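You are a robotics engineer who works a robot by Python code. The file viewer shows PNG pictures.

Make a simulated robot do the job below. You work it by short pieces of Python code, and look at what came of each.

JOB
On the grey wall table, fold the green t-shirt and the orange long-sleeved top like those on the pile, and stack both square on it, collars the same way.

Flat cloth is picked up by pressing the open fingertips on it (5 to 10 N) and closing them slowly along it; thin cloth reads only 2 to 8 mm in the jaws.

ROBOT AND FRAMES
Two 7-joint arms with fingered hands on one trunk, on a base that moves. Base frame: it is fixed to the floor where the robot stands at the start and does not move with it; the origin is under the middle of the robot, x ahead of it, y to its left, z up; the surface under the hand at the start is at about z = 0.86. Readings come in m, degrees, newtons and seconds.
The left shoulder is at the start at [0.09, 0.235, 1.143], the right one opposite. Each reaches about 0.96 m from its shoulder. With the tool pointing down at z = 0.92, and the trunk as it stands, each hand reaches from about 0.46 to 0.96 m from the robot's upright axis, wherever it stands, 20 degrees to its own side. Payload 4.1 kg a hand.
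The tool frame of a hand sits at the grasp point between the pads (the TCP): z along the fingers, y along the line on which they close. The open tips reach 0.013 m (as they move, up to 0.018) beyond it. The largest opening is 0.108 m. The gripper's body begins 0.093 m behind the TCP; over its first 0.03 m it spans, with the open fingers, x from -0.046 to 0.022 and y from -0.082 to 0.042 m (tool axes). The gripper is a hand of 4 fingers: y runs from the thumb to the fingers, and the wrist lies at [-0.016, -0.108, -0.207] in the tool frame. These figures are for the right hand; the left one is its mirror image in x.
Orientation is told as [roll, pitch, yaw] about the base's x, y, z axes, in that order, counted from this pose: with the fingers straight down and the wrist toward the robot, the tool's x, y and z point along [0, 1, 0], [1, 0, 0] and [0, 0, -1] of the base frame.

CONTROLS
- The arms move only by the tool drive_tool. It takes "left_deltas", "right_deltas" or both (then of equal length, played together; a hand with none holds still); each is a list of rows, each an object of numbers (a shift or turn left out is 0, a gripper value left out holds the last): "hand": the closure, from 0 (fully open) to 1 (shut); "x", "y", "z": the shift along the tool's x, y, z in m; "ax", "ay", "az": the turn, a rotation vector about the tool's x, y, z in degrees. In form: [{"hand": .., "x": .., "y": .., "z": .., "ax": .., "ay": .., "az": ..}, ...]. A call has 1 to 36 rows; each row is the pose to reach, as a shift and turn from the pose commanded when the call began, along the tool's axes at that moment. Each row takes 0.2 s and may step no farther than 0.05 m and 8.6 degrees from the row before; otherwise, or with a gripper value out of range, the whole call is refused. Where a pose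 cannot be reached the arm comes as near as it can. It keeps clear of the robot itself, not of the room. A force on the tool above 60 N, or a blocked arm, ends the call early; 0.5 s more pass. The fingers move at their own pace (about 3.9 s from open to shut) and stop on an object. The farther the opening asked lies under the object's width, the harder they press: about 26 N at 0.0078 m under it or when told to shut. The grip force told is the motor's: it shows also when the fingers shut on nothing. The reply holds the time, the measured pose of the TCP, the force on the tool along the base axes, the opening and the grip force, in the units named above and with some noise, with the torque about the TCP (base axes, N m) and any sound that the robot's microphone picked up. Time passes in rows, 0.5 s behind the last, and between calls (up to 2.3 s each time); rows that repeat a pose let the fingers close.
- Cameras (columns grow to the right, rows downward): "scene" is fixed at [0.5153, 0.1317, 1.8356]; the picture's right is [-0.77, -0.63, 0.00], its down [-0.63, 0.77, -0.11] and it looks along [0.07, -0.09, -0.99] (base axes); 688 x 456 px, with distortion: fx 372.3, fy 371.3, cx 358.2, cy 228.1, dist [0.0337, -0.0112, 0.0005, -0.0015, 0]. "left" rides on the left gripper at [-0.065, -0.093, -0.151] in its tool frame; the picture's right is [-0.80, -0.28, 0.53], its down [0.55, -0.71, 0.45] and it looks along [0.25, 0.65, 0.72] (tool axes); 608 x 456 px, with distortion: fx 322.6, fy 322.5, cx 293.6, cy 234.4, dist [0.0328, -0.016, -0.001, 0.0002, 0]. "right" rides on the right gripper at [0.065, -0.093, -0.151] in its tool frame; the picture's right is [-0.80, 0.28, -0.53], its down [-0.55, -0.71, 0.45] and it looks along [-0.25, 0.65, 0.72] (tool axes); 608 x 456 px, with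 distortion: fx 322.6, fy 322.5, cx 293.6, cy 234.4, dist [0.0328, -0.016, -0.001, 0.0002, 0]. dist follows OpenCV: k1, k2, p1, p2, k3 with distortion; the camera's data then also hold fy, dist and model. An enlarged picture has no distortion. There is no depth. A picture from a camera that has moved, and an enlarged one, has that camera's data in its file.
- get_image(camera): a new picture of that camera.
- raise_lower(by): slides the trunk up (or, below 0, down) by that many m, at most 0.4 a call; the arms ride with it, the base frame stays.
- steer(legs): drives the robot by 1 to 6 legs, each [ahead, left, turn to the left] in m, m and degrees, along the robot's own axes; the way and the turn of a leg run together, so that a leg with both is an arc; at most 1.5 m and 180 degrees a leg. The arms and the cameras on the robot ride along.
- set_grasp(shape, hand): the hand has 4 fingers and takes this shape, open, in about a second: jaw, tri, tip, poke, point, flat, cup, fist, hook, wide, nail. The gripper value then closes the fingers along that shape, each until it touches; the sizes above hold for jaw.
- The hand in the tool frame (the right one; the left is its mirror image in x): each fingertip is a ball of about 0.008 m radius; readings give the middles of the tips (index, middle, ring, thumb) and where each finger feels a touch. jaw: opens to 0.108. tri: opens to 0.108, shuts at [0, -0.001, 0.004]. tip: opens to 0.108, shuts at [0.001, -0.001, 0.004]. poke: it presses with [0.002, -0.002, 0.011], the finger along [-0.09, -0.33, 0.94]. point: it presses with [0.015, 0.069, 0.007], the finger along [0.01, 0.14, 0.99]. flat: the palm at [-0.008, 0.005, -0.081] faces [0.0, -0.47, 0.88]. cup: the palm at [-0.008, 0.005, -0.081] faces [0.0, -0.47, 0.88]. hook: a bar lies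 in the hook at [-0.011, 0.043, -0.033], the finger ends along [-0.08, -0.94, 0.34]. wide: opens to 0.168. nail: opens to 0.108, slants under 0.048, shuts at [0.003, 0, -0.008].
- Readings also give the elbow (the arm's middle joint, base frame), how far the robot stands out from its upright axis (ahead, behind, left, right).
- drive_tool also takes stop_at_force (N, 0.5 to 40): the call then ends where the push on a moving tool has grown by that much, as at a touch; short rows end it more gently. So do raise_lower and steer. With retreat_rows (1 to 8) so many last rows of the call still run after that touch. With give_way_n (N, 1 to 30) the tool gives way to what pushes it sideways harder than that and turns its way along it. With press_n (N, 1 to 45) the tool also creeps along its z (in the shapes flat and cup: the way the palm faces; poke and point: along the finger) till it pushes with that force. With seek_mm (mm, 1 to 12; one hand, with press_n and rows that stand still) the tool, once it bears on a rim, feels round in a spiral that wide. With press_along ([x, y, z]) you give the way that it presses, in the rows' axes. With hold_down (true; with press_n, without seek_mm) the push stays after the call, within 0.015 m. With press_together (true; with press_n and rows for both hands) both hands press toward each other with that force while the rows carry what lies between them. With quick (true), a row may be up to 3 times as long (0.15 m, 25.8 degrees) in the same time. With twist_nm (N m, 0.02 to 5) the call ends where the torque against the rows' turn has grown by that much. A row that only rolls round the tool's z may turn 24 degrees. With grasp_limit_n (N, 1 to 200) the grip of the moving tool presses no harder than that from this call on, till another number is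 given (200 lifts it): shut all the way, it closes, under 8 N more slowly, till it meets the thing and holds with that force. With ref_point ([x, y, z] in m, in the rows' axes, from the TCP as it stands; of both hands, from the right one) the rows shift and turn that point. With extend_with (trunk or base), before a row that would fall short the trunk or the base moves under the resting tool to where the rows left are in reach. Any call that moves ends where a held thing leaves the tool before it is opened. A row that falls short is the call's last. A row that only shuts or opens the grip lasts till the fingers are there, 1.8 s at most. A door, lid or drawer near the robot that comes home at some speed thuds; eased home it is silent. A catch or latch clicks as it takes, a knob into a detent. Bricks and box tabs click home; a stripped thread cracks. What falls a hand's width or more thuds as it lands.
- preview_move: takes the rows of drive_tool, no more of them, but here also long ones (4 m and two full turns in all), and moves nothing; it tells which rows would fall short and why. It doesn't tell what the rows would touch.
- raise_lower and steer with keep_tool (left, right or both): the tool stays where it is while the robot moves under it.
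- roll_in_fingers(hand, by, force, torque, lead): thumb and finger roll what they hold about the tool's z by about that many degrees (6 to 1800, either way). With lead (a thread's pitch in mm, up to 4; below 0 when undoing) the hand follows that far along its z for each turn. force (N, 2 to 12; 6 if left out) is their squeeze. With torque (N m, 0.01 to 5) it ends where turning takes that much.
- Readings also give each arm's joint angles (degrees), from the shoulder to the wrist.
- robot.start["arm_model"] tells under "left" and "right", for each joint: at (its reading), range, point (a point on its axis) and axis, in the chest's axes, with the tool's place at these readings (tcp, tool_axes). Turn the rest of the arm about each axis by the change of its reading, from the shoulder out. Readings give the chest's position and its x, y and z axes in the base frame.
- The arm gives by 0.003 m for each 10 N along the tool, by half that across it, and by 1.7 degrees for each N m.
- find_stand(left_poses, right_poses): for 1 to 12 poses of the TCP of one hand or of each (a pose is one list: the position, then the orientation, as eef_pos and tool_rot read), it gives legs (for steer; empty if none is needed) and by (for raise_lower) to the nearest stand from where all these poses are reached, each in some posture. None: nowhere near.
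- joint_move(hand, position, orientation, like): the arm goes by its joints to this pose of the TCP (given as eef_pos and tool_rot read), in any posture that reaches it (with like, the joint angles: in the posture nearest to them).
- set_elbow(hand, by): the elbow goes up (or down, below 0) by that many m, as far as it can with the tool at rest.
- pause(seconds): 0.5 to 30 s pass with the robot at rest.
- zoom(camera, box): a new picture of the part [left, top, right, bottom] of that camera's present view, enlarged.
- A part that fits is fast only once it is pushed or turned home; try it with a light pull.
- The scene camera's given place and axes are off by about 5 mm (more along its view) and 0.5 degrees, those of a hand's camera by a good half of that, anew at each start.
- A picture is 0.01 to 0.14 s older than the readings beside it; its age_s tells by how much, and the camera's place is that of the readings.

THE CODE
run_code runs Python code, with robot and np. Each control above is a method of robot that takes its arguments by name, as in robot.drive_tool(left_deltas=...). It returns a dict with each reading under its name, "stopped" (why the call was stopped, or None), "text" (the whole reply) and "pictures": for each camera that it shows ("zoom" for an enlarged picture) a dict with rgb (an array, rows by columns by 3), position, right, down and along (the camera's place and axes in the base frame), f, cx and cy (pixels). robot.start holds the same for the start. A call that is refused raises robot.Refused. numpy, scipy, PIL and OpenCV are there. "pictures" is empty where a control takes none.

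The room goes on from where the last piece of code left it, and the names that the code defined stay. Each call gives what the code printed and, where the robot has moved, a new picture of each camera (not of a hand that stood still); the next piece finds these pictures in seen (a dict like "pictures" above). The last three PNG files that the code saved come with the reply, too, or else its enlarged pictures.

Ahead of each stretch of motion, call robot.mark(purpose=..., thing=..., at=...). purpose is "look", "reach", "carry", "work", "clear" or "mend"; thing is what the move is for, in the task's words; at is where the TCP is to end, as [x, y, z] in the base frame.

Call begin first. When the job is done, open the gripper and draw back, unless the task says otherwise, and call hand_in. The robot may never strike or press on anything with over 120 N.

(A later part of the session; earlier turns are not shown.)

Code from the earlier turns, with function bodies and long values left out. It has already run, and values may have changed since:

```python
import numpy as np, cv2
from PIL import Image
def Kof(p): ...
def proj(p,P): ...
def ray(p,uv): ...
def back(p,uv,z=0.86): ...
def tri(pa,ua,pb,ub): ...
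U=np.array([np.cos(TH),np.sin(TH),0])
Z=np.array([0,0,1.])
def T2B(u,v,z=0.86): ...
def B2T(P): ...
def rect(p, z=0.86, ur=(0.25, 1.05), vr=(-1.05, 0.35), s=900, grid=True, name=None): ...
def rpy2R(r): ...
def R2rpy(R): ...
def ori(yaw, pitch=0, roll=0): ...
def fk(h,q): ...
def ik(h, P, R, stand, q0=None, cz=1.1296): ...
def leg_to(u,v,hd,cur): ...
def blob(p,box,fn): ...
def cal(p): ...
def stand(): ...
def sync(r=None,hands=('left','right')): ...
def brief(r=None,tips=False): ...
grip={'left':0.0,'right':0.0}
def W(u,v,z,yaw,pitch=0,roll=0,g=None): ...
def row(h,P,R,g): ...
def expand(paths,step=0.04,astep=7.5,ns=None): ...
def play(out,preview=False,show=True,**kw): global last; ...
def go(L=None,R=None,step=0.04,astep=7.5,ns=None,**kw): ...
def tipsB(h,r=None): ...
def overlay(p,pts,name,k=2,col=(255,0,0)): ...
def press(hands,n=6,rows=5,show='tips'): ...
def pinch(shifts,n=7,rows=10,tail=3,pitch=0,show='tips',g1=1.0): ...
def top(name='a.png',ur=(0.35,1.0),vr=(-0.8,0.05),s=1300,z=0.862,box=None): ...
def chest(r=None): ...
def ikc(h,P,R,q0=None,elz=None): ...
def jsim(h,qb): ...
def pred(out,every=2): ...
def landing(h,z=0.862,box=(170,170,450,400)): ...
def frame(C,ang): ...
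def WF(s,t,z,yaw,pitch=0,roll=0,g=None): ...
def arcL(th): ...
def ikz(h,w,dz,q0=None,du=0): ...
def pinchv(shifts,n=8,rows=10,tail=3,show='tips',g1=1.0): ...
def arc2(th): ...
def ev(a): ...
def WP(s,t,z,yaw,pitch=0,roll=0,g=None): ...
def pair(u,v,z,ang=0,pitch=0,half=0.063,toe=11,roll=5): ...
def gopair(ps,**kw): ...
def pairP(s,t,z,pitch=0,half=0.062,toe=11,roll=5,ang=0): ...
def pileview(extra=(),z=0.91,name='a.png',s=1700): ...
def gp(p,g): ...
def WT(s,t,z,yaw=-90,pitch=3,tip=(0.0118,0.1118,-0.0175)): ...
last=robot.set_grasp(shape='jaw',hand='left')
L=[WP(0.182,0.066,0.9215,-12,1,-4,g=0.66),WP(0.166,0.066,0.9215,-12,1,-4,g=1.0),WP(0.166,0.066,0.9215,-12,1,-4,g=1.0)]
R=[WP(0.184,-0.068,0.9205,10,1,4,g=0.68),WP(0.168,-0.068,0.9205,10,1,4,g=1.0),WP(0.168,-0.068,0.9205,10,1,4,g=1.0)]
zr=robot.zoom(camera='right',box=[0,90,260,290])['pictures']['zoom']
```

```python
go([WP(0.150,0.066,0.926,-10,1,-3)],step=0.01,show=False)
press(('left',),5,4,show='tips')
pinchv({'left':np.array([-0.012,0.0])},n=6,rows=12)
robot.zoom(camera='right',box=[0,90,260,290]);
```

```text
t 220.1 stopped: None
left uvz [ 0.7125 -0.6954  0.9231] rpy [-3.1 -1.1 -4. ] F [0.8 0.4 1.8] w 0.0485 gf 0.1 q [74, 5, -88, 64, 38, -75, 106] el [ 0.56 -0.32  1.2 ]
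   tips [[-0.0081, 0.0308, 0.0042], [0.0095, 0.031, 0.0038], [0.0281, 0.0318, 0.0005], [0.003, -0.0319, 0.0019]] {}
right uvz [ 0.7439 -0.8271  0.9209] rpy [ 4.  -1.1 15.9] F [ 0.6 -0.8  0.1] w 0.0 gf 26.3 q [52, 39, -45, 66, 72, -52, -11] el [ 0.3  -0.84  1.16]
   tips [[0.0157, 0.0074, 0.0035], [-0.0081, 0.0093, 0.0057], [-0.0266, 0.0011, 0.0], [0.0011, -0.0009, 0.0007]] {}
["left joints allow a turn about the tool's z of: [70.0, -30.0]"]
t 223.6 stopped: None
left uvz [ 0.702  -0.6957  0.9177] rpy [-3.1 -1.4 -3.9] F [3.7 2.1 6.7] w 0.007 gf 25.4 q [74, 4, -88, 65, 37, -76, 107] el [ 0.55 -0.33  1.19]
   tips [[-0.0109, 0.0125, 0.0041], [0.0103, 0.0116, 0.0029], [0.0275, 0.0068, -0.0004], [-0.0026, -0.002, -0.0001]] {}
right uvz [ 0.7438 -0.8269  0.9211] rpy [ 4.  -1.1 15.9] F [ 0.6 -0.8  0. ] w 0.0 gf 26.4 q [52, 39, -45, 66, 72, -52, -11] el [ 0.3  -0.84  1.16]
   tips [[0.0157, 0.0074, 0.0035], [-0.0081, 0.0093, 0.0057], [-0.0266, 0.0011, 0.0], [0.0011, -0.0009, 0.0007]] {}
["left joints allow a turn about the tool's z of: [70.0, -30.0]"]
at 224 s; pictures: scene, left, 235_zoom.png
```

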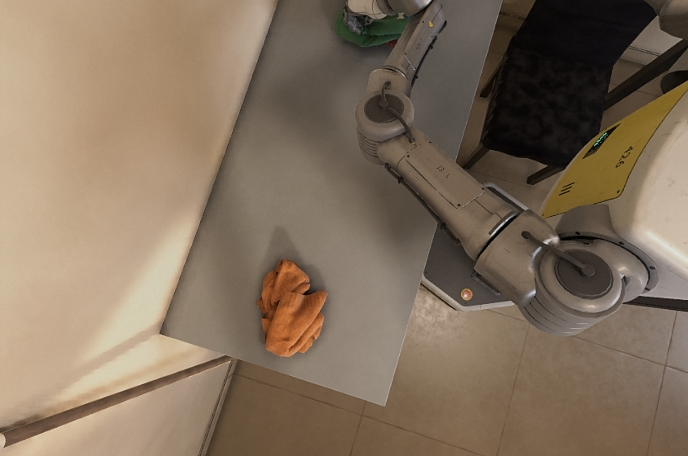

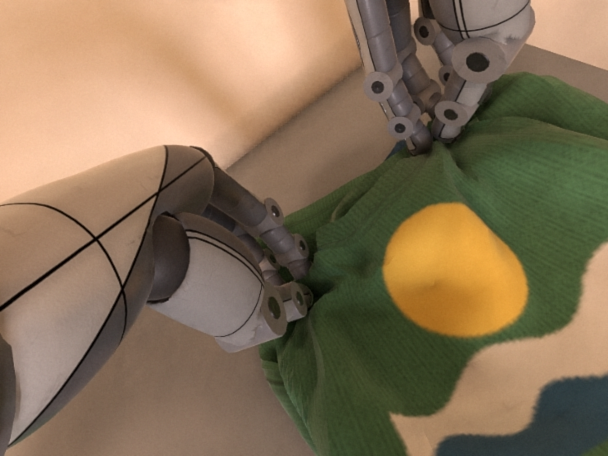

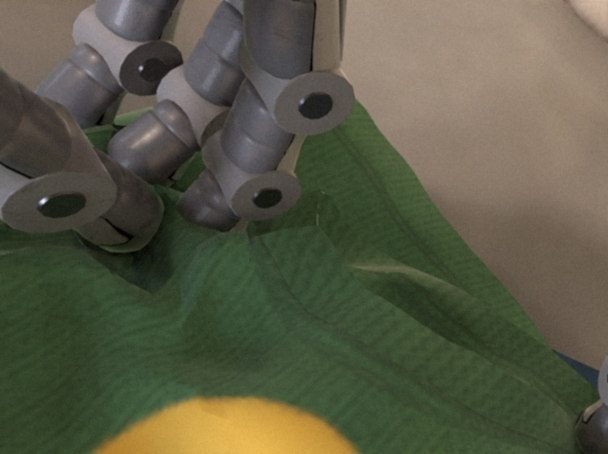

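```python
sync()
go([WP(0.11,0.072,1.01,-10,-3,-4)],[WP(0.135,-0.068,1.01,10,-3,4)],step=0.014,show='tips')
robot.zoom(camera='scene',box=[315,0,435,80]);
```

```text
t 225.5 stopped: None
left uvz [ 0.6711 -0.6939  1.0074] rpy [-4.   3.2 -4.2] F [-0.  -0.1 -2.9] w 0.0008 gf 26.1 q [78, 10, -80, 79, 44, -86, 106] el [ 0.58 -0.31  1.24]
   tips [[-0.0109, 0.0139, 0.0059], [0.0113, 0.008, 0.0038], [0.0275, 0.0037, -0.0004], [-0.0038, 0.0019, -0.0007]] {}
right uvz [ 0.711  -0.8302  1.0101] rpy [ 3.8  3.1 15.8] F [ 0.7 -0.7 -2.2] w 0.0 gf 26.2 q [54, 47, -43, 80, 72, -64, -1] el [ 0.28 -0.87  1.2 ]
   tips [[0.0157, 0.0074, 0.0035], [-0.0081, 0.0093, 0.0057], [-0.0266, 0.0011, 0.0], [0.0011, -0.0009, 0.0007]] {}
["left joints allow a turn about the tool's z of: [130.0, -40.0]", "right joints allow a turn about the tool's z of: [20.0, -50.0]"]
at 226 s; pictures: scene, right, left, 238_zoom.png
```

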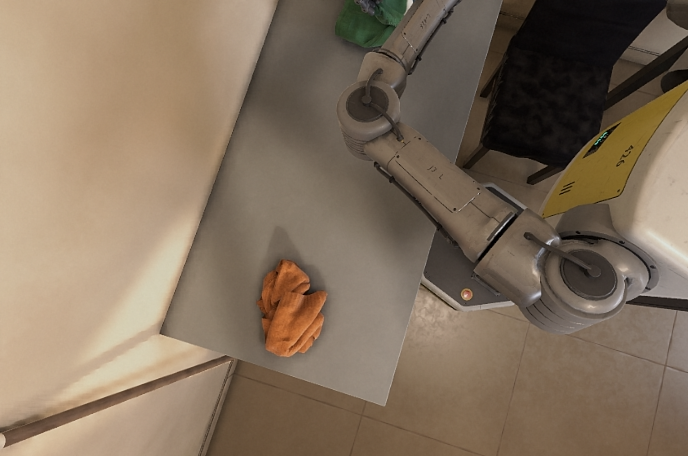

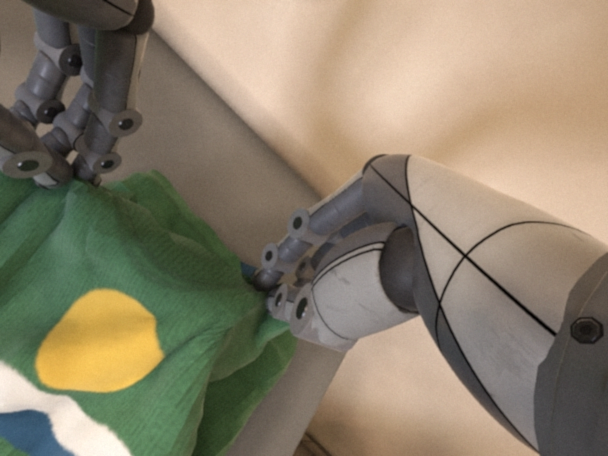

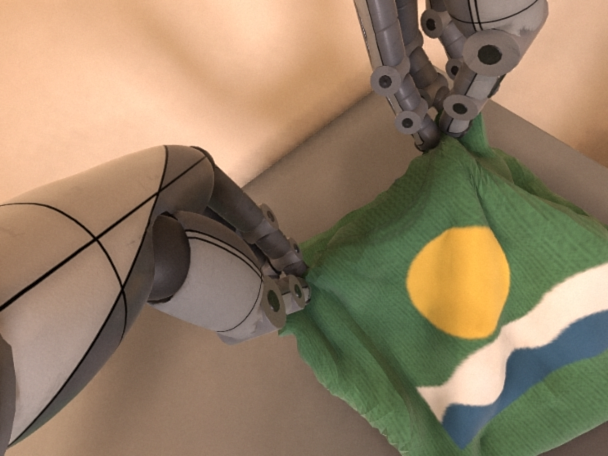

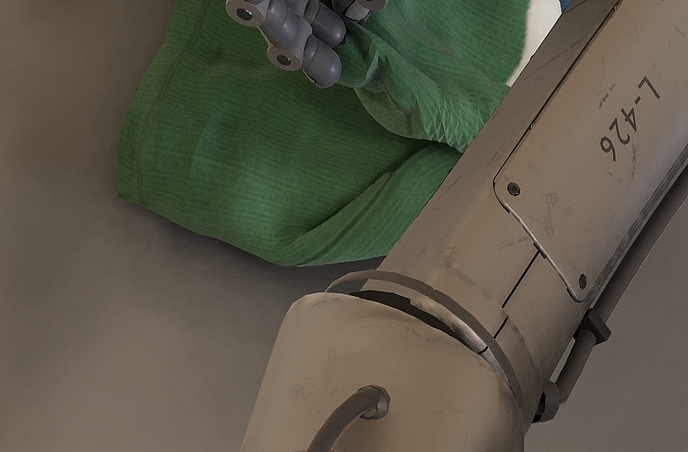

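```python
sync()
def pr2(u,v,z,ang,pitch,half,dl=0.0,toe=10,roll=4):
    l,r=pair(u,v,z,ang,pitch,half,toe,roll);return (l[0]-dl*Z,l[1],None),r
ps=[pr2(0.66,-0.762,1.09,8,5,0.072,0.01),pr2(0.66,-0.762,1.20,6,18,0.076,0.014),pr2(0.71,-0.755,1.29,4,30,0.078,0.014),pr2(0.73,-0.73,1.36,0,38,0.078,0.014)]
o=expand({'left':[p[0] for p in ps],'right':[p[1] for p in ps]},step=0.025,astep=4);pred(o,5);play(o,preview=True)
robot.mark(purpose='mend',thing='green t-shirt',at=ps[-1][0][0].tolist())
play(o,show='tips')
```

```text
left 0 [ 0.666 -0.693  1.026] [ 79.  10. -79.  80.  43. -89. 107.] 0.0 [ 0.58 -0.31  1.24]
left 5 [ 0.651 -0.689  1.122] [  86.   12.  -78.   91.   40. -100.  112.] 0.0 [ 0.59 -0.32  1.29]
left 10 [ 0.673 -0.683  1.222] [  93.   16.  -79.   95.   35. -103.  110.] 0.0 [ 0.59 -0.31  1.35]
left 15 [ 0.717 -0.665  1.311] [ 98.  23. -80.  97.  29. -99. 104.] 0.0 [ 0.6  -0.28  1.4 ]
left 17 [ 0.73  -0.652  1.346] [100.  27. -80.  99.  27. -97. 102.] 0.0 [ 0.61 -0.26  1.41]
right 0 [ 0.701 -0.831  1.03 ] [ 53.  49. -42.  83.  74. -64.  -1.] 0.0 [ 0.27 -0.88  1.2 ]
right 5 [ 0.669 -0.835  1.134] [ 50.  59. -32.  98.  78. -61.   2.] 0.0 [ 0.21 -0.92  1.22]
right 10 [ 0.687 -0.836  1.236] [ 51.  60. -25. 100.  79. -56.   5.] 0.0 [ 0.21 -0.92  1.24]
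right 15 [ 0.723 -0.82   1.325] [ 56.  57. -23.  99.  72. -52.  11.] 0.0 [ 0.24 -0.91  1.25]
right 17 [ 0.73  -0.808  1.36 ] [ 58.  56. -22. 101.  66. -51.  17.] 0.0 [ 0.25 -0.91  1.26]
18 rows; every row is in reach
left fingertips at the last pose, as now bent (base frame): [[0.938, -0.334, 1.349], [0.931, -0.312, 1.346], [0.923, -0.297, 1.346], [0.927, -0.327, 1.348]]
right fingertips at the last pose, as now bent (base frame): [[0.981, -0.452, 1.362], [0.997, -0.471, 1.361], [0.999, -0.491, 1.359], [0.982, -0.468, 1.359]]
t 231.0 stopped: None
left uvz [ 0.731  -0.6518  1.3453] rpy [ -3.7 -37.8 -10.1] F [-0.5 -2.4  0. ] w 0.0 gf 26.0 q [103, 28, -83, 100, 30, -96, 105] el [ 0.6  -0.25  1.43]
   tips [[-0.0121, 0.012, 0.0044], [0.0113, 0.008, 0.0038], [0.0275, 0.0037, -0.0004], [-0.0031, 0.0032, 0.0007]] {}
right uvz [ 0.7302 -0.8085  1.3601] rpy [  3.9 -38.2  10.1] F [ 0.8 -2.  -1. ] w 0.0 gf 26.6 q [58, 57, -23, 102, 66, -50, 18] el [ 0.24 -0.91  1.26]
   tips [[0.0157, 0.0074, 0.0035], [-0.0081, 0.0093, 0.0057], [-0.0266, 0.0011, 0.0], [0.0011, -0.0009, 0.0007]] {}
["left joints allow a turn about the tool's z of: [90.0, -80.0]", "right joints allow a turn about the tool's z of: [60.0, -170.0]"]
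at 231 s; pictures: scene, right, left
```

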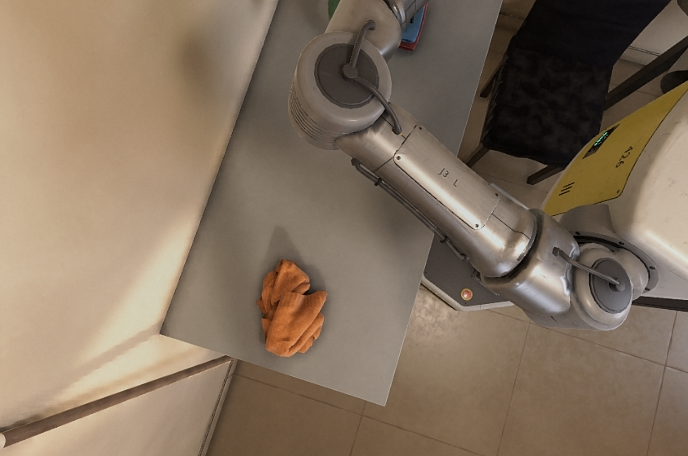

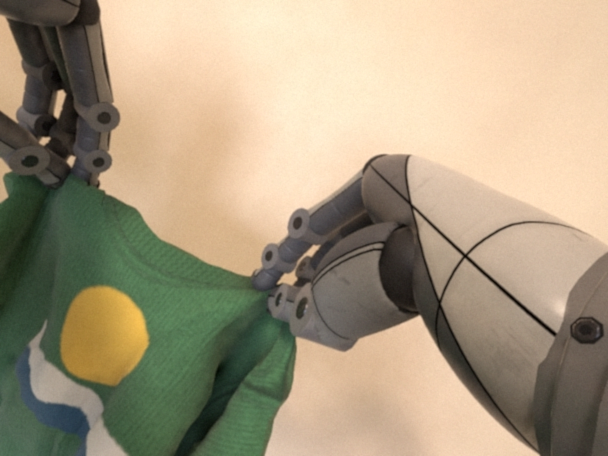

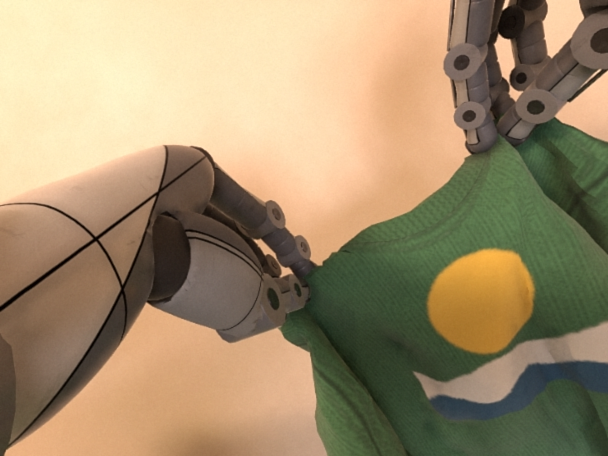

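```python
lg=leg_to(0.03,-0.315,0,last['robot x, y, heading']);print(lg)
robot.mark(purpose='mend',thing='green t-shirt',at=T2B(0.84,-0.265,1.33).tolist())
last=robot.steer(legs=[lg]);brief();sync();print(stand())
ps=[pr2(0.84,-0.34,1.34,0,38,0.073,0.014)]
o=expand({'left':[p[0] for p in ps],'right':[p[1] for p in ps]},step=0.02,astep=3);pred(o,5);play(o,preview=True)
play(o);robot.zoom(camera='scene',box=[220,50,400,220]);
```

```text
[-0.0492623190769284, -0.014180855849213353, 21.0]
t 233.5 stopped: None
left uvz [ 0.7603 -0.4019  1.3453] rpy [ -3.7 -37.8  11. ] F [-1.3 -0.5  1.5] w 0.0 gf 25.9 q [103, 28, -83, 100, 30, -96, 105] el [ 0.5  -0.07  1.43]
right uvz [ 0.8158 -0.5485  1.3597] rpy [  4.  -38.3  31.2] F [ 0.8 -1.1  0.3] w 0.0 gf 25.8 q [58, 57, -23, 102, 66, -50, 18] el [ 0.4  -0.82  1.26]
(np.float64(0.03875325221868398), np.float64(-0.31849978876362706), np.float64(0.40000000000000213))
left 0 [ 0.77  -0.385  1.343] [102.  31. -83. 101.  29. -91. 104.] 0.0 [ 0.5  -0.05  1.43]
left 5 [ 0.82  -0.301  1.331] [ 94.  46. -83. 103.  23. -65.  96.] 0.0 [0.48 0.06 1.41]
left 7 [ 0.84  -0.267  1.326] [ 91.  51. -83. 100.  22. -53.  92.] 0.0 [0.46 0.09 1.4 ]
right 0 [ 0.819 -0.532  1.357] [ 58.  54. -24. 102.  59. -52.  23.] 0.0 [ 0.41 -0.8   1.25]
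right 5 [ 0.834 -0.447  1.345] [ 62.  40. -30. 103.  29. -64.  43.] 0.0 [ 0.46 -0.72  1.22]
right 7 [ 0.84  -0.413  1.34 ] [ 64.  34. -34. 101.  20. -70.  49.] 0.0 [ 0.47 -0.68  1.22]
8 rows; every row is in reach
left fingertips at the last pose, as now bent (base frame): [[0.894, 0.066, 1.331], [0.884, 0.086, 1.327], [0.876, 0.1, 1.326], [0.881, 0.071, 1.328]]
right fingertips at the last pose, as now bent (base frame): [[0.931, -0.044, 1.342], [0.947, -0.063, 1.341], [0.95, -0.083, 1.339], [0.932, -0.06, 1.339]]
t 236.1 stopped: None
left uvz [ 0.839  -0.2659  1.3266] rpy [ -3.8 -38.1 -10.2] F [-1.2  1.3  0.8] w 0.0 gf 25.6 q [92, 51, -83, 102, 22, -53, 92] el [0.46 0.09 1.4 ]
right uvz [ 0.8396 -0.4112  1.3401] rpy [  3.6 -38.2  10.2] F [ 1.9 -2.1  1. ] w 0.0 gf 26.1 q [65, 36, -35, 102, 20, -70, 51] el [ 0.47 -0.69  1.22]
["left joints allow a turn about the tool's z of: [140.0, -80.0]", "right joints allow a turn about the tool's z of: [50.0, -210.0]"]
at 236 s; pictures: scene, right, left, 246_zoom.png
```

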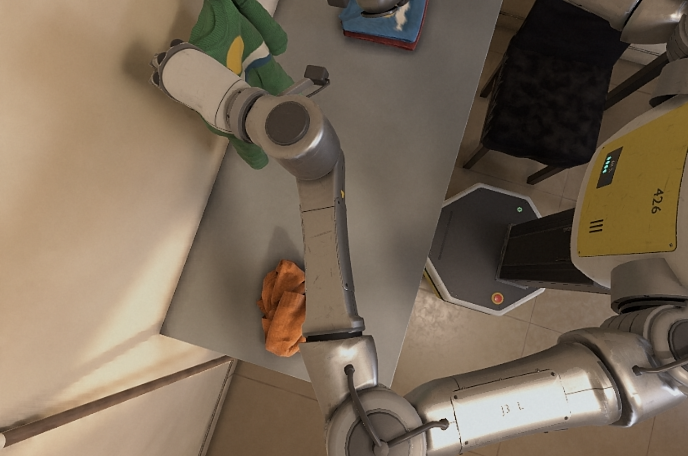

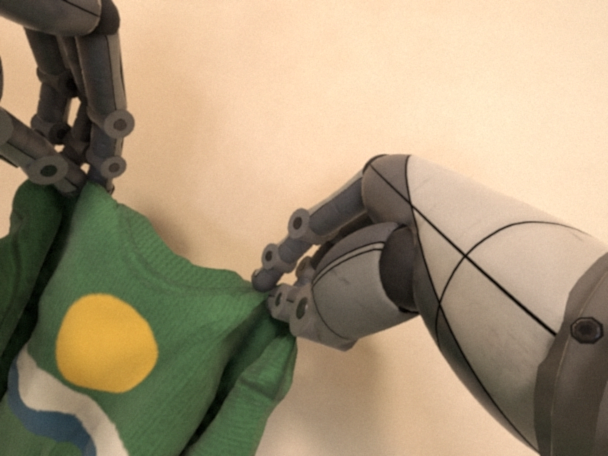

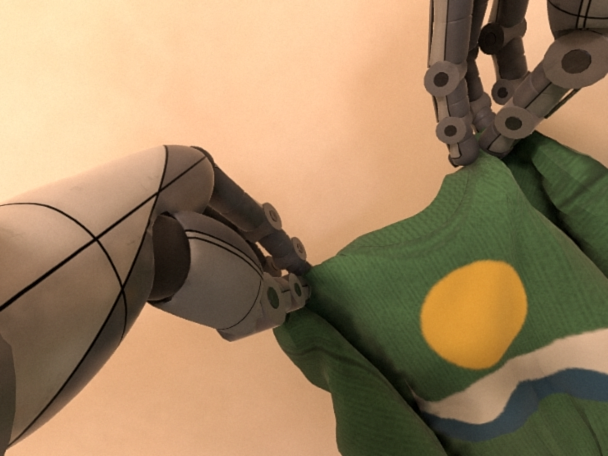

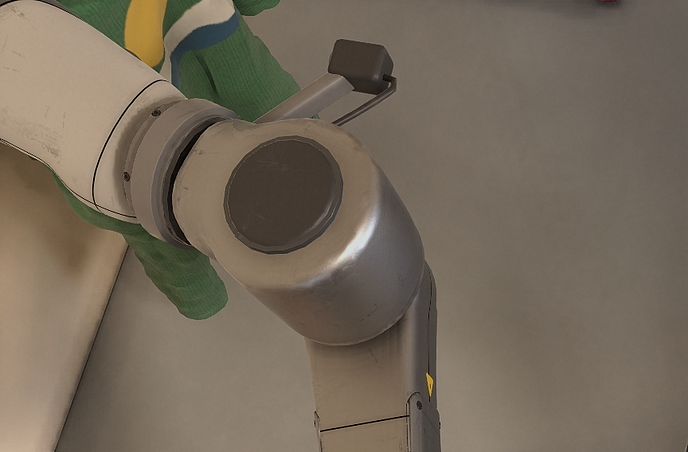

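```python
def pr3(u,z,pitch,half=0.075,du=0.0,dl=0.0,v=-0.34):
    l,r=pair(u,v,z,0,pitch,half,10,4);return (l[0]-dl*Z+du*U,l[1],None),r
ps=[pr3(0.875,1.29,38,dl=0.014),pr3(0.80,1.235,36,dl=0.013),pr3(0.68,1.12,28,dl=0.01,du=0.004),pr3(0.56,1.0,16,dl=0.005,du=0.009),pr3(0.49,0.925,8,du=0.014),pr3(0.455,0.893,4,du=0.014)]
o=expand({'left':[p[0] for p in ps],'right':[p[1] for p in ps]},step=0.028,astep=4);pred(o,4);play(o,preview=True);
```

```text
left 0 [ 0.852 -0.266  1.309] [ 90.  49. -83.  98.  20. -51.  92.] 0.0 [0.47 0.09 1.39]
left 4 [ 0.838 -0.265  1.249] [ 84.  49. -84. 101.  13. -53.  96.] 0.0 [0.47 0.1  1.35]
left 8 [ 0.761 -0.265  1.185] [ 79.  51. -86. 114.   9. -62. 101.] 0.0 [0.45 0.12 1.32]
left 12 [ 0.684 -0.265  1.11 ] [ 73.  51. -89. 124.   4. -71. 104.] 0.0 [0.44 0.13 1.29]
left 16 [ 0.618 -0.265  1.044] [ 68.  49. -94. 130.   3. -77. 106.] 0.0 [0.44 0.13 1.25]
left 20 [ 0.553 -0.265  0.978] [ 62.  47. -98. 133.   1. -81. 108.] 0.0 [0.43 0.12 1.21]
left 24 [ 0.486 -0.265  0.909] [  56.   43. -103.  133.   -1.  -84.  110.] 0.0 [0.41 0.12 1.16]
left 25 [ 0.469 -0.265  0.893] [  54.   42. -104.  133.   -1.  -84.  110.] 0.0 [0.41 0.11 1.15]
right 0 [ 0.852 -0.414  1.323] [ 64.  35. -35.  99.  19. -66.  50.] 0.0 [ 0.47 -0.69  1.21]
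right 4 [ 0.837 -0.415  1.263] [ 57.  34. -37. 102.  14. -65.  52.] 0.0 [ 0.45 -0.7   1.17]
right 8 [ 0.76  -0.415  1.197] [ 47.  36. -39. 116.  10. -72.  56.] 0.0 [ 0.41 -0.72  1.12]
right 12 [ 0.68  -0.415  1.12 ] [ 37.  36. -43. 127.   4. -78.  58.] 0.0 [ 0.36 -0.74  1.08]
right 16 [ 0.611 -0.415  1.051] [ 29.  36. -48. 133.   1. -82.  60.] 0.0 [ 0.32 -0.74  1.04]
right 20 [ 0.543 -0.415  0.981] [ 20.  36. -53. 136.  -4. -84.  61.] 0.0 [ 0.26 -0.75  1.01]
right 24 [ 0.473 -0.415  0.909] [ 12.  36. -59. 136.  -8. -84.  63.] 0.0 [ 0.21 -0.75  0.99]
right 25 [ 0.455 -0.415  0.893] [ 10.  36. -61. 135.  -9. -84.  63.] 0.0 [ 0.19 -0.75  0.99]
26 rows; every row is in reach
left fingertips at the last pose, as now bent (base frame): [[0.551, -0.073, 0.888], [0.54, -0.054, 0.889], [0.532, -0.039, 0.891], [0.539, -0.068, 0.893]]
right fingertips at the last pose, as now bent (base frame): [[0.577, -0.193, 0.89], [0.592, -0.213, 0.888], [0.595, -0.232, 0.891], [0.577, -0.209, 0.892]]
at 239 s; pictures: scene
```

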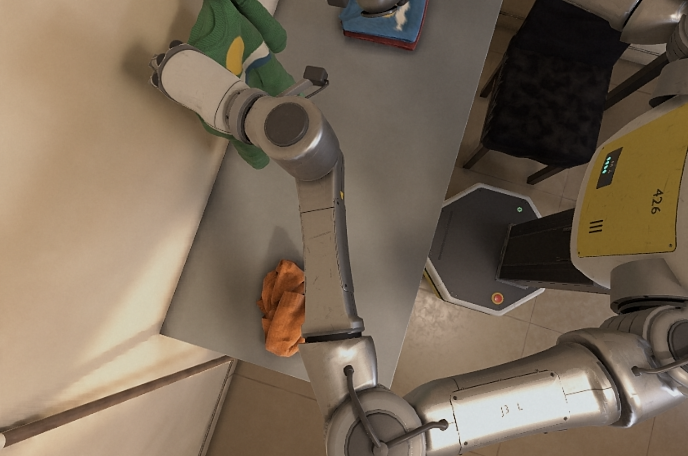

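```python
robot.mark(purpose='mend',thing='green t-shirt',at=ps[-1][0][0].tolist())
play(o);top();
```

```text
t 245.2 stopped: None
left uvz [ 0.4697 -0.265   0.8926] rpy [ -3.9  -3.8 -10.2] F [-0.3 -1.2  0.9] w 0.0 gf 25.8 q [54, 42, -104, 133, -1, -84, 109] el [0.41 0.12 1.15]
right uvz [ 0.4557 -0.4152  0.893 ] rpy [ 4.1 -3.7  9.8] F [ 1.4 -0.   0. ] w 0.0 gf 25.7 q [10, 35, -60, 136, -8, -84, 63] el [ 0.19 -0.75  0.99]
["left joints allow a turn about the tool's z of: [270.0, -40.0]", "right joints allow a turn about the tool's z of: [40.0, -320.0]"]
at 245 s; pictures: scene, right, left, a.png
```

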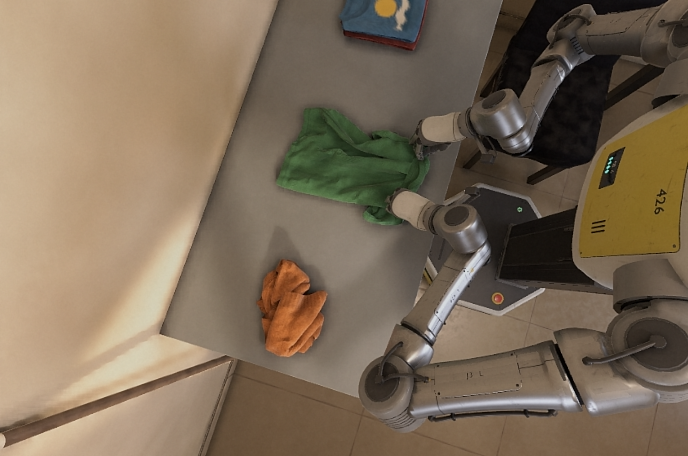

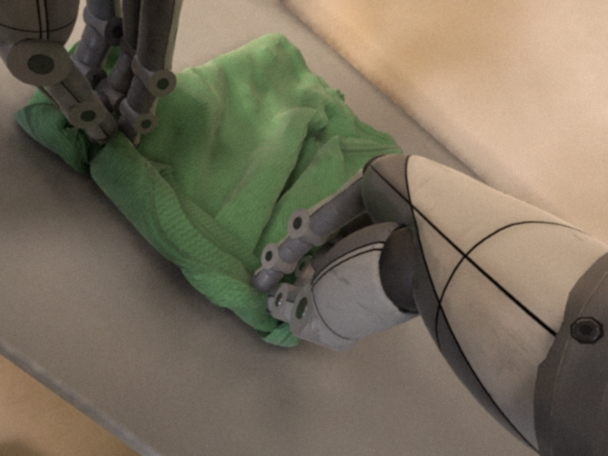

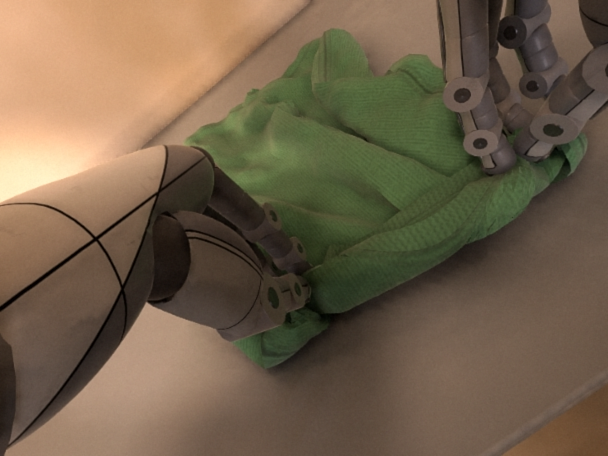

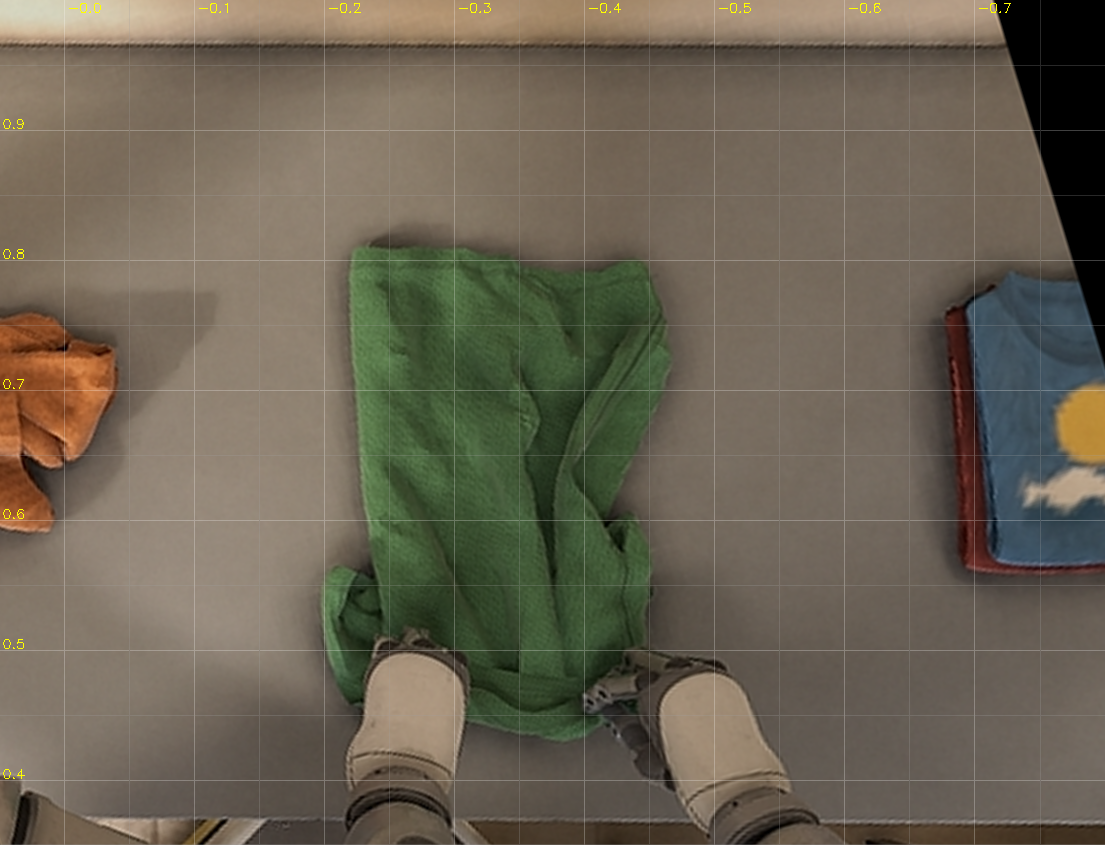

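```python
ps=[gp(pr3(0.44,0.896,4,du=0.014),0.7),gp(pr3(0.405,0.90,4,du=0.014),0.7),gp(pr3(0.41,0.95,0,du=0.014),0.68)]
L=[p[0] for p in ps]+[W(0.56,-0.20,1.02,-15,0,0,g=0.66),W(0.72,-0.17,1.02,-20,-5,0,g=0.66)]
R=[p[1] for p in ps]+[W(0.56,-0.49,1.02,15,0,0,g=0.66),W(0.72,-0.52,1.02,20,-5,0,g=0.66)]
o=expand({'left':L,'right':R},ns=[6,3,2,0,0],step=0.035);pred(o,3);play(o,preview=True);
```

```text
left 0 [ 0.466 -0.265  0.894] [  53.   42. -104.  133.   -1.  -84.  110.] 0.0 [0.4  0.12 1.15]
left 3 [ 0.459 -0.265  0.895] [  53.   42. -104.  134.   -2.  -85.  110.] 0.0 [0.4  0.11 1.15]
left 6 [ 0.442 -0.265  0.897] [  52.   41. -105.  136.   -3.  -88.  110.] 0.0 [0.4  0.11 1.14]
left 9 [ 0.422 -0.265  0.925] [  53.   41. -104.  142.    0.  -93.  110.] 0.0 [0.4  0.11 1.15]
left 12 [ 0.469 -0.243  0.973] [ 38.  42. -73. 143.  12. -97.  82.] 0.0 [0.34 0.13 1.09]
left 15 [ 0.537 -0.211  1.008] [ 44.  48. -64. 139.  25. -89.  75.] 0.0 [0.36 0.16 1.14]
left 18 [ 0.624 -0.188  1.02 ] [ 50.  50. -60. 125.  37. -79.  63.] 0.0 [0.38 0.16 1.18]
left 21 [ 0.72 -0.17  1.02] [ 56.  47. -58. 105.  49. -71.  47.] 0.0 [0.42 0.13 1.2 ]
right 0 [ 0.452 -0.415  0.894] [ 10.  35. -60. 135.  -9. -84.  63.] 0.0 [ 0.19 -0.75  0.99]
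right 3 [ 0.445 -0.415  0.895] [  9.  35. -61. 136. -10. -84.  63.] 0.0 [ 0.18 -0.75  0.99]
right 6 [ 0.428 -0.415  0.897] [  8.  35. -62. 138. -12. -85.  63.] 0.0 [ 0.17 -0.75  0.99]
right 9 [ 0.408 -0.415  0.925] [ -1.  23. -53. 143. -13. -93.  45.] 0.0 [ 0.12 -0.68  0.95]
right 12 [ 0.46  -0.44   0.973] [   4.    9.  -34.  143.   -4. -106.   25.] 0.0 [ 0.16 -0.6   0.93]
right 15 [ 0.535 -0.478  1.008] [  15.   12.  -21.  137.    9. -109.   21.] 0.0 [ 0.24 -0.62  0.96]
right 18 [ 0.624 -0.502  1.02 ] [  26.   15.  -14.  122.   19. -105.   16.] 0.0 [ 0.31 -0.63  0.99]
right 21 [ 0.72 -0.52  1.02] [ 37.  18. -11. 101.  26. -98.   9.] 0.0 [ 0.37 -0.64  1.04]
22 rows; every row is in reach
left fingertips at the last pose, as now bent (base frame): [[0.745, 0.109, 1.013], [0.737, 0.129, 1.016], [0.733, 0.144, 1.02], [0.734, 0.115, 1.02]]
right fingertips at the last pose, as now bent (base frame): [[0.858, -0.19, 1.016], [0.876, -0.207, 1.014], [0.883, -0.226, 1.02], [0.862, -0.206, 1.019]]
at 245 s; pictures: scene
```

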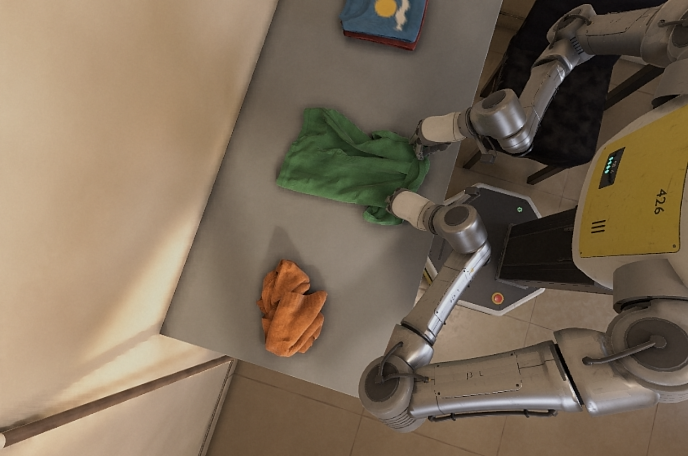

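```python
ps=[gp(pr3(0.44,0.897,0,du=0.014),0.7),gp(pr3(0.405,0.902,-8,du=0.014),0.7),gp(pr3(0.42,0.94,-18,du=0.014),0.68)]
L=[p[0] for p in ps]+[W(0.56,-0.21,0.985,-15,-10,0,g=0.66),W(0.72,-0.17,1.02,-20,-5,0,g=0.66)]
R=[p[1] for p in ps]+[W(0.56,-0.48,0.985,15,-10,0,g=0.66),W(0.72,-0.52,1.02,20,-5,0,g=0.66)]
o=expand({'left':L,'right':R},ns=[6,3,2,0,0],step=0.035);pred(o,3);play(o,preview=True);
```

```text
left 0 [ 0.466 -0.265  0.894] [  54.   42. -103.  133.   -0.  -84.  109.] 0.0 [0.4  0.11 1.15]
left 3 [ 0.459 -0.265  0.896] [  54.   42. -103.  134.    3.  -84.  109.] 0.0 [0.41 0.11 1.15]
left 6 [ 0.442 -0.265  0.899] [  55.   42. -102.  136.    7.  -86.  109.] 0.0 [0.41 0.11 1.16]
left 9 [ 0.426 -0.265  0.921] [ 59.  43. -98. 140.  25. -85. 108.] 0.0 [0.43 0.11 1.19]
left 12 [ 0.484 -0.243  0.958] [ 67.  49. -92. 137.  38. -78.  98.] 0.0 [0.43 0.13 1.24]
left 15 [ 0.56  -0.21   0.985] [ 70.  55. -91. 131.  41. -70.  87.] 0.0 [0.43 0.15 1.28]
left 18 [ 0.656 -0.186  1.006] [ 74.  56. -89. 117.  48. -59.  73.] 0.0 [0.43 0.15 1.31]
left 20 [ 0.72 -0.17  1.02] [ 76.  54. -88. 106.  54. -52.  62.] 0.0 [0.44 0.14 1.32]
right 0 [ 0.452 -0.415  0.894] [ 10.  35. -60. 135.  -8. -84.  63.] 0.0 [ 0.19 -0.75  0.99]
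right 3 [ 0.445 -0.415  0.896] [ 10.  35. -60. 137.  -6. -87.  62.] 0.0 [ 0.19 -0.75  0.99]
right 6 [ 0.428 -0.415  0.899] [ 11.  34. -60. 139.  -2. -92.  62.] 0.0 [ 0.2  -0.75  0.99]
right 9 [ 0.412 -0.415  0.921] [  15.   32.  -56.  142.   13. -105.   63.] 0.0 [ 0.23 -0.73  0.99]
right 12 [ 0.476 -0.441  0.958] [  23.   34.  -45.  138.   28. -107.   58.] 0.0 [ 0.28 -0.74  1.02]
right 15 [ 0.56  -0.48   0.985] [ 29.  39. -38. 131.  33. -99.  48.] 0.0 [ 0.31 -0.76  1.06]
right 18 [ 0.656 -0.504  1.006] [ 36.  40. -34. 116.  40. -90.  37.] 0.0 [ 0.35 -0.76  1.09]
right 20 [ 0.72 -0.52  1.02] [ 41.  39. -33. 105.  43. -84.  29.] 0.0 [ 0.38 -0.75  1.11]
21 rows; every row is in reach
left fingertips at the last pose, as now bent (base frame): [[0.745, 0.109, 1.013], [0.737, 0.129, 1.016], [0.733, 0.144, 1.02], [0.734, 0.115, 1.02]]
right fingertips at the last pose, as now bent (base frame): [[0.858, -0.19, 1.016], [0.876, -0.207, 1.014], [0.883, -0.226, 1.02], [0.862, -0.206, 1.019]]
at 245 s; pictures: scene
```

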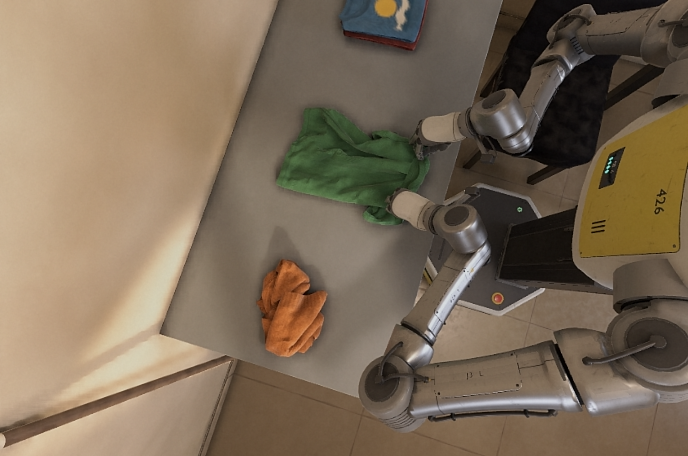

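```python
robot.mark(purpose='mend',thing='green t-shirt',at=L[-1][0].tolist())
play(o);top();
```

```text
t 250.0 stopped: None
left uvz [ 0.7206 -0.1699  1.0209] rpy [ -0.2   4.9 -20.3] F [ 1.2  0.2 -1.1] w 0.0345 gf 0.0 q [76, 55, -87, 108, 54, -53, 62] el [0.43 0.14 1.32]
right uvz [ 0.7195 -0.52    1.0206] rpy [-0.1  5.2 19.9] F [ 0.4 -0.8 -1. ] w 0.0341 gf 0.0 q [41, 39, -32, 106, 43, -85, 30] el [ 0.38 -0.75  1.11]
["left joints allow a turn about the tool's z of: [130.0, -140.0]", "right joints allow a turn about the tool's z of: [60.0, -140.0]"]
at 250 s; pictures: scene, right, left, a.png
```

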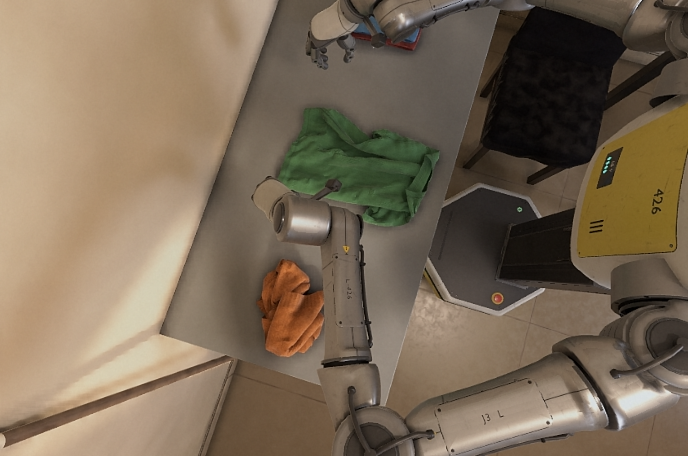

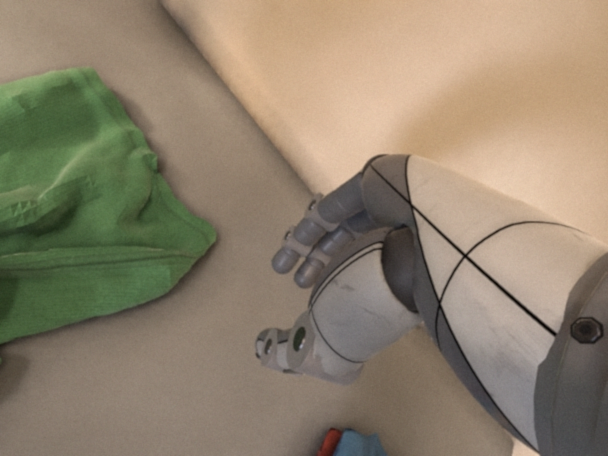

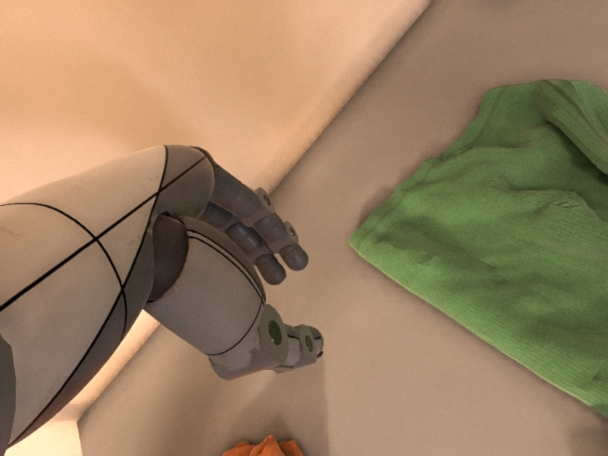

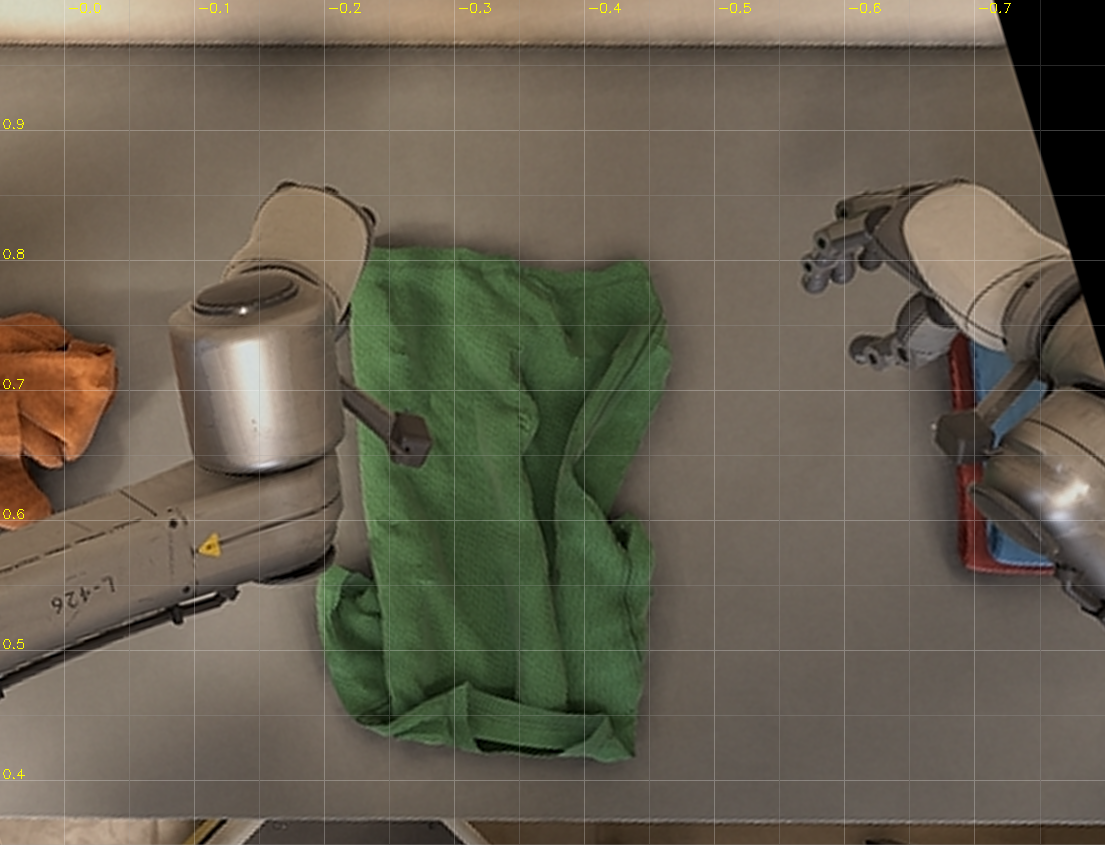

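```python
robot.zoom(camera='left',box=[330,180,480,330]);robot.zoom(camera='left',box=[410,60,608,230]);robot.zoom(camera='right',box=[0,130,240,340]);
```

```text
at 250 s; pictures: 260_zoom.png, 261_zoom.png, 262_zoom.png
```

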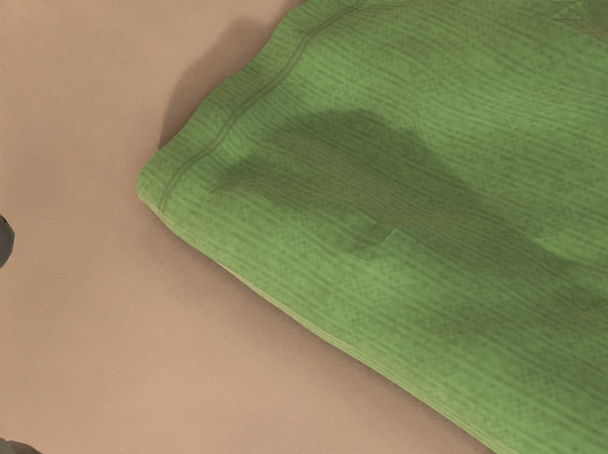

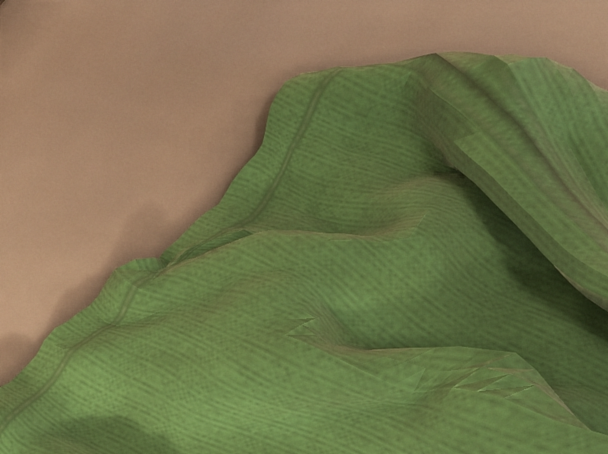

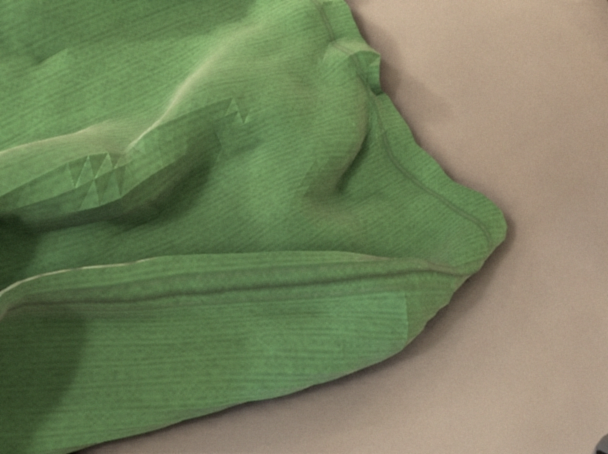

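```python
print(B2T(back(seen['right'],[[216,238],[200,258],[165,292],[180,205]],0.868)).round(3))
robot.mark(purpose='mend',thing='green t-shirt',at=T2B(0.755,-0.44,0.875).tolist())
R=[W(0.765,-0.45,0.93,12,0,0,g=0.66),W(0.770,-0.438,0.882,10,2,0)]
o=expand({'right':R},step=0.025,ns=[0,4]);play(o,show=False)
press(('right',),7,5,show='tips')
pinchv({'right':np.array([-0.012,-0.002])},n=8,rows=10)
robot.zoom(camera='left',box=[430,30,608,200]);
```

```text
[[ 0.791 -0.45   0.868]
 [ 0.763 -0.457  0.868]
 [ 0.715 -0.463  0.868]
 [ 0.784 -0.4    0.868]]
t 253.6 stopped: None
left uvz [ 0.7204 -0.1695  1.0204] rpy [ -0.2   4.9 -20.2] F [-0.9 -1.5  0.5] w 0.0345 gf 0.0 q [76, 55, -87, 108, 54, -53, 62] el [0.44 0.14 1.32]
   tips [[-0.0087, 0.0259, 0.0036], [0.0106, 0.0257, 0.0036], [0.0269, 0.0256, -0.0004], [0.0019, -0.0262, 0.0036]] {}
right uvz [ 0.7707 -0.4374  0.8749] rpy [-0.1 -1.9 10.2] F [-0.  -1.6  6.8] w 0.0354 gf 0.0 q [38, 23, -42, 84, 18, -65, 41] el [ 0.37 -0.66  1.04]
   tips [[0.0089, 0.0253, 0.0039], [-0.0103, 0.0255, 0.0039], [-0.0279, 0.0264, 0.0004], [-0.0026, -0.0261, 0.003]] {}
["right joints allow a turn about the tool's z of: [110.0, -90.0]"]
t 256.7 stopped: None
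left uvz [ 0.72   -0.1686  1.0199] rpy [ -0.2   4.9 -20.2] F [ 0.7 -2.2  0.4] w 0.0345 gf 0.1 q [76, 55, -87, 108, 54, -53, 62] el [0.43 0.14 1.32]
   tips [[-0.0087, 0.0259, 0.0036], [0.0106, 0.0257, 0.0036], [0.0269, 0.0256, -0.0004], [0.0019, -0.0262, 0.0036]] {}
right uvz [ 0.7596 -0.4386  0.8725] rpy [-0.  -2.5 10.1] F [ 3.7 -1.1  9.6] w 0.0039 gf 25.8 q [36, 24, -42, 86, 16, -65, 41] el [ 0.36 -0.66  1.04]
   tips [[0.0081, 0.0105, 0.0058], [-0.0086, 0.0102, 0.0042], [-0.0263, 0.0058, -0.0002], [0.0026, -0.0007, -0.0003]] {'right_touch': [[0.0088, 0.0124, 0.0131], None, None, None]}
["right joints allow a turn about the tool's z of: [110.0, -100.0]"]
at 257 s; pictures: scene, right, 266_zoom.png
```

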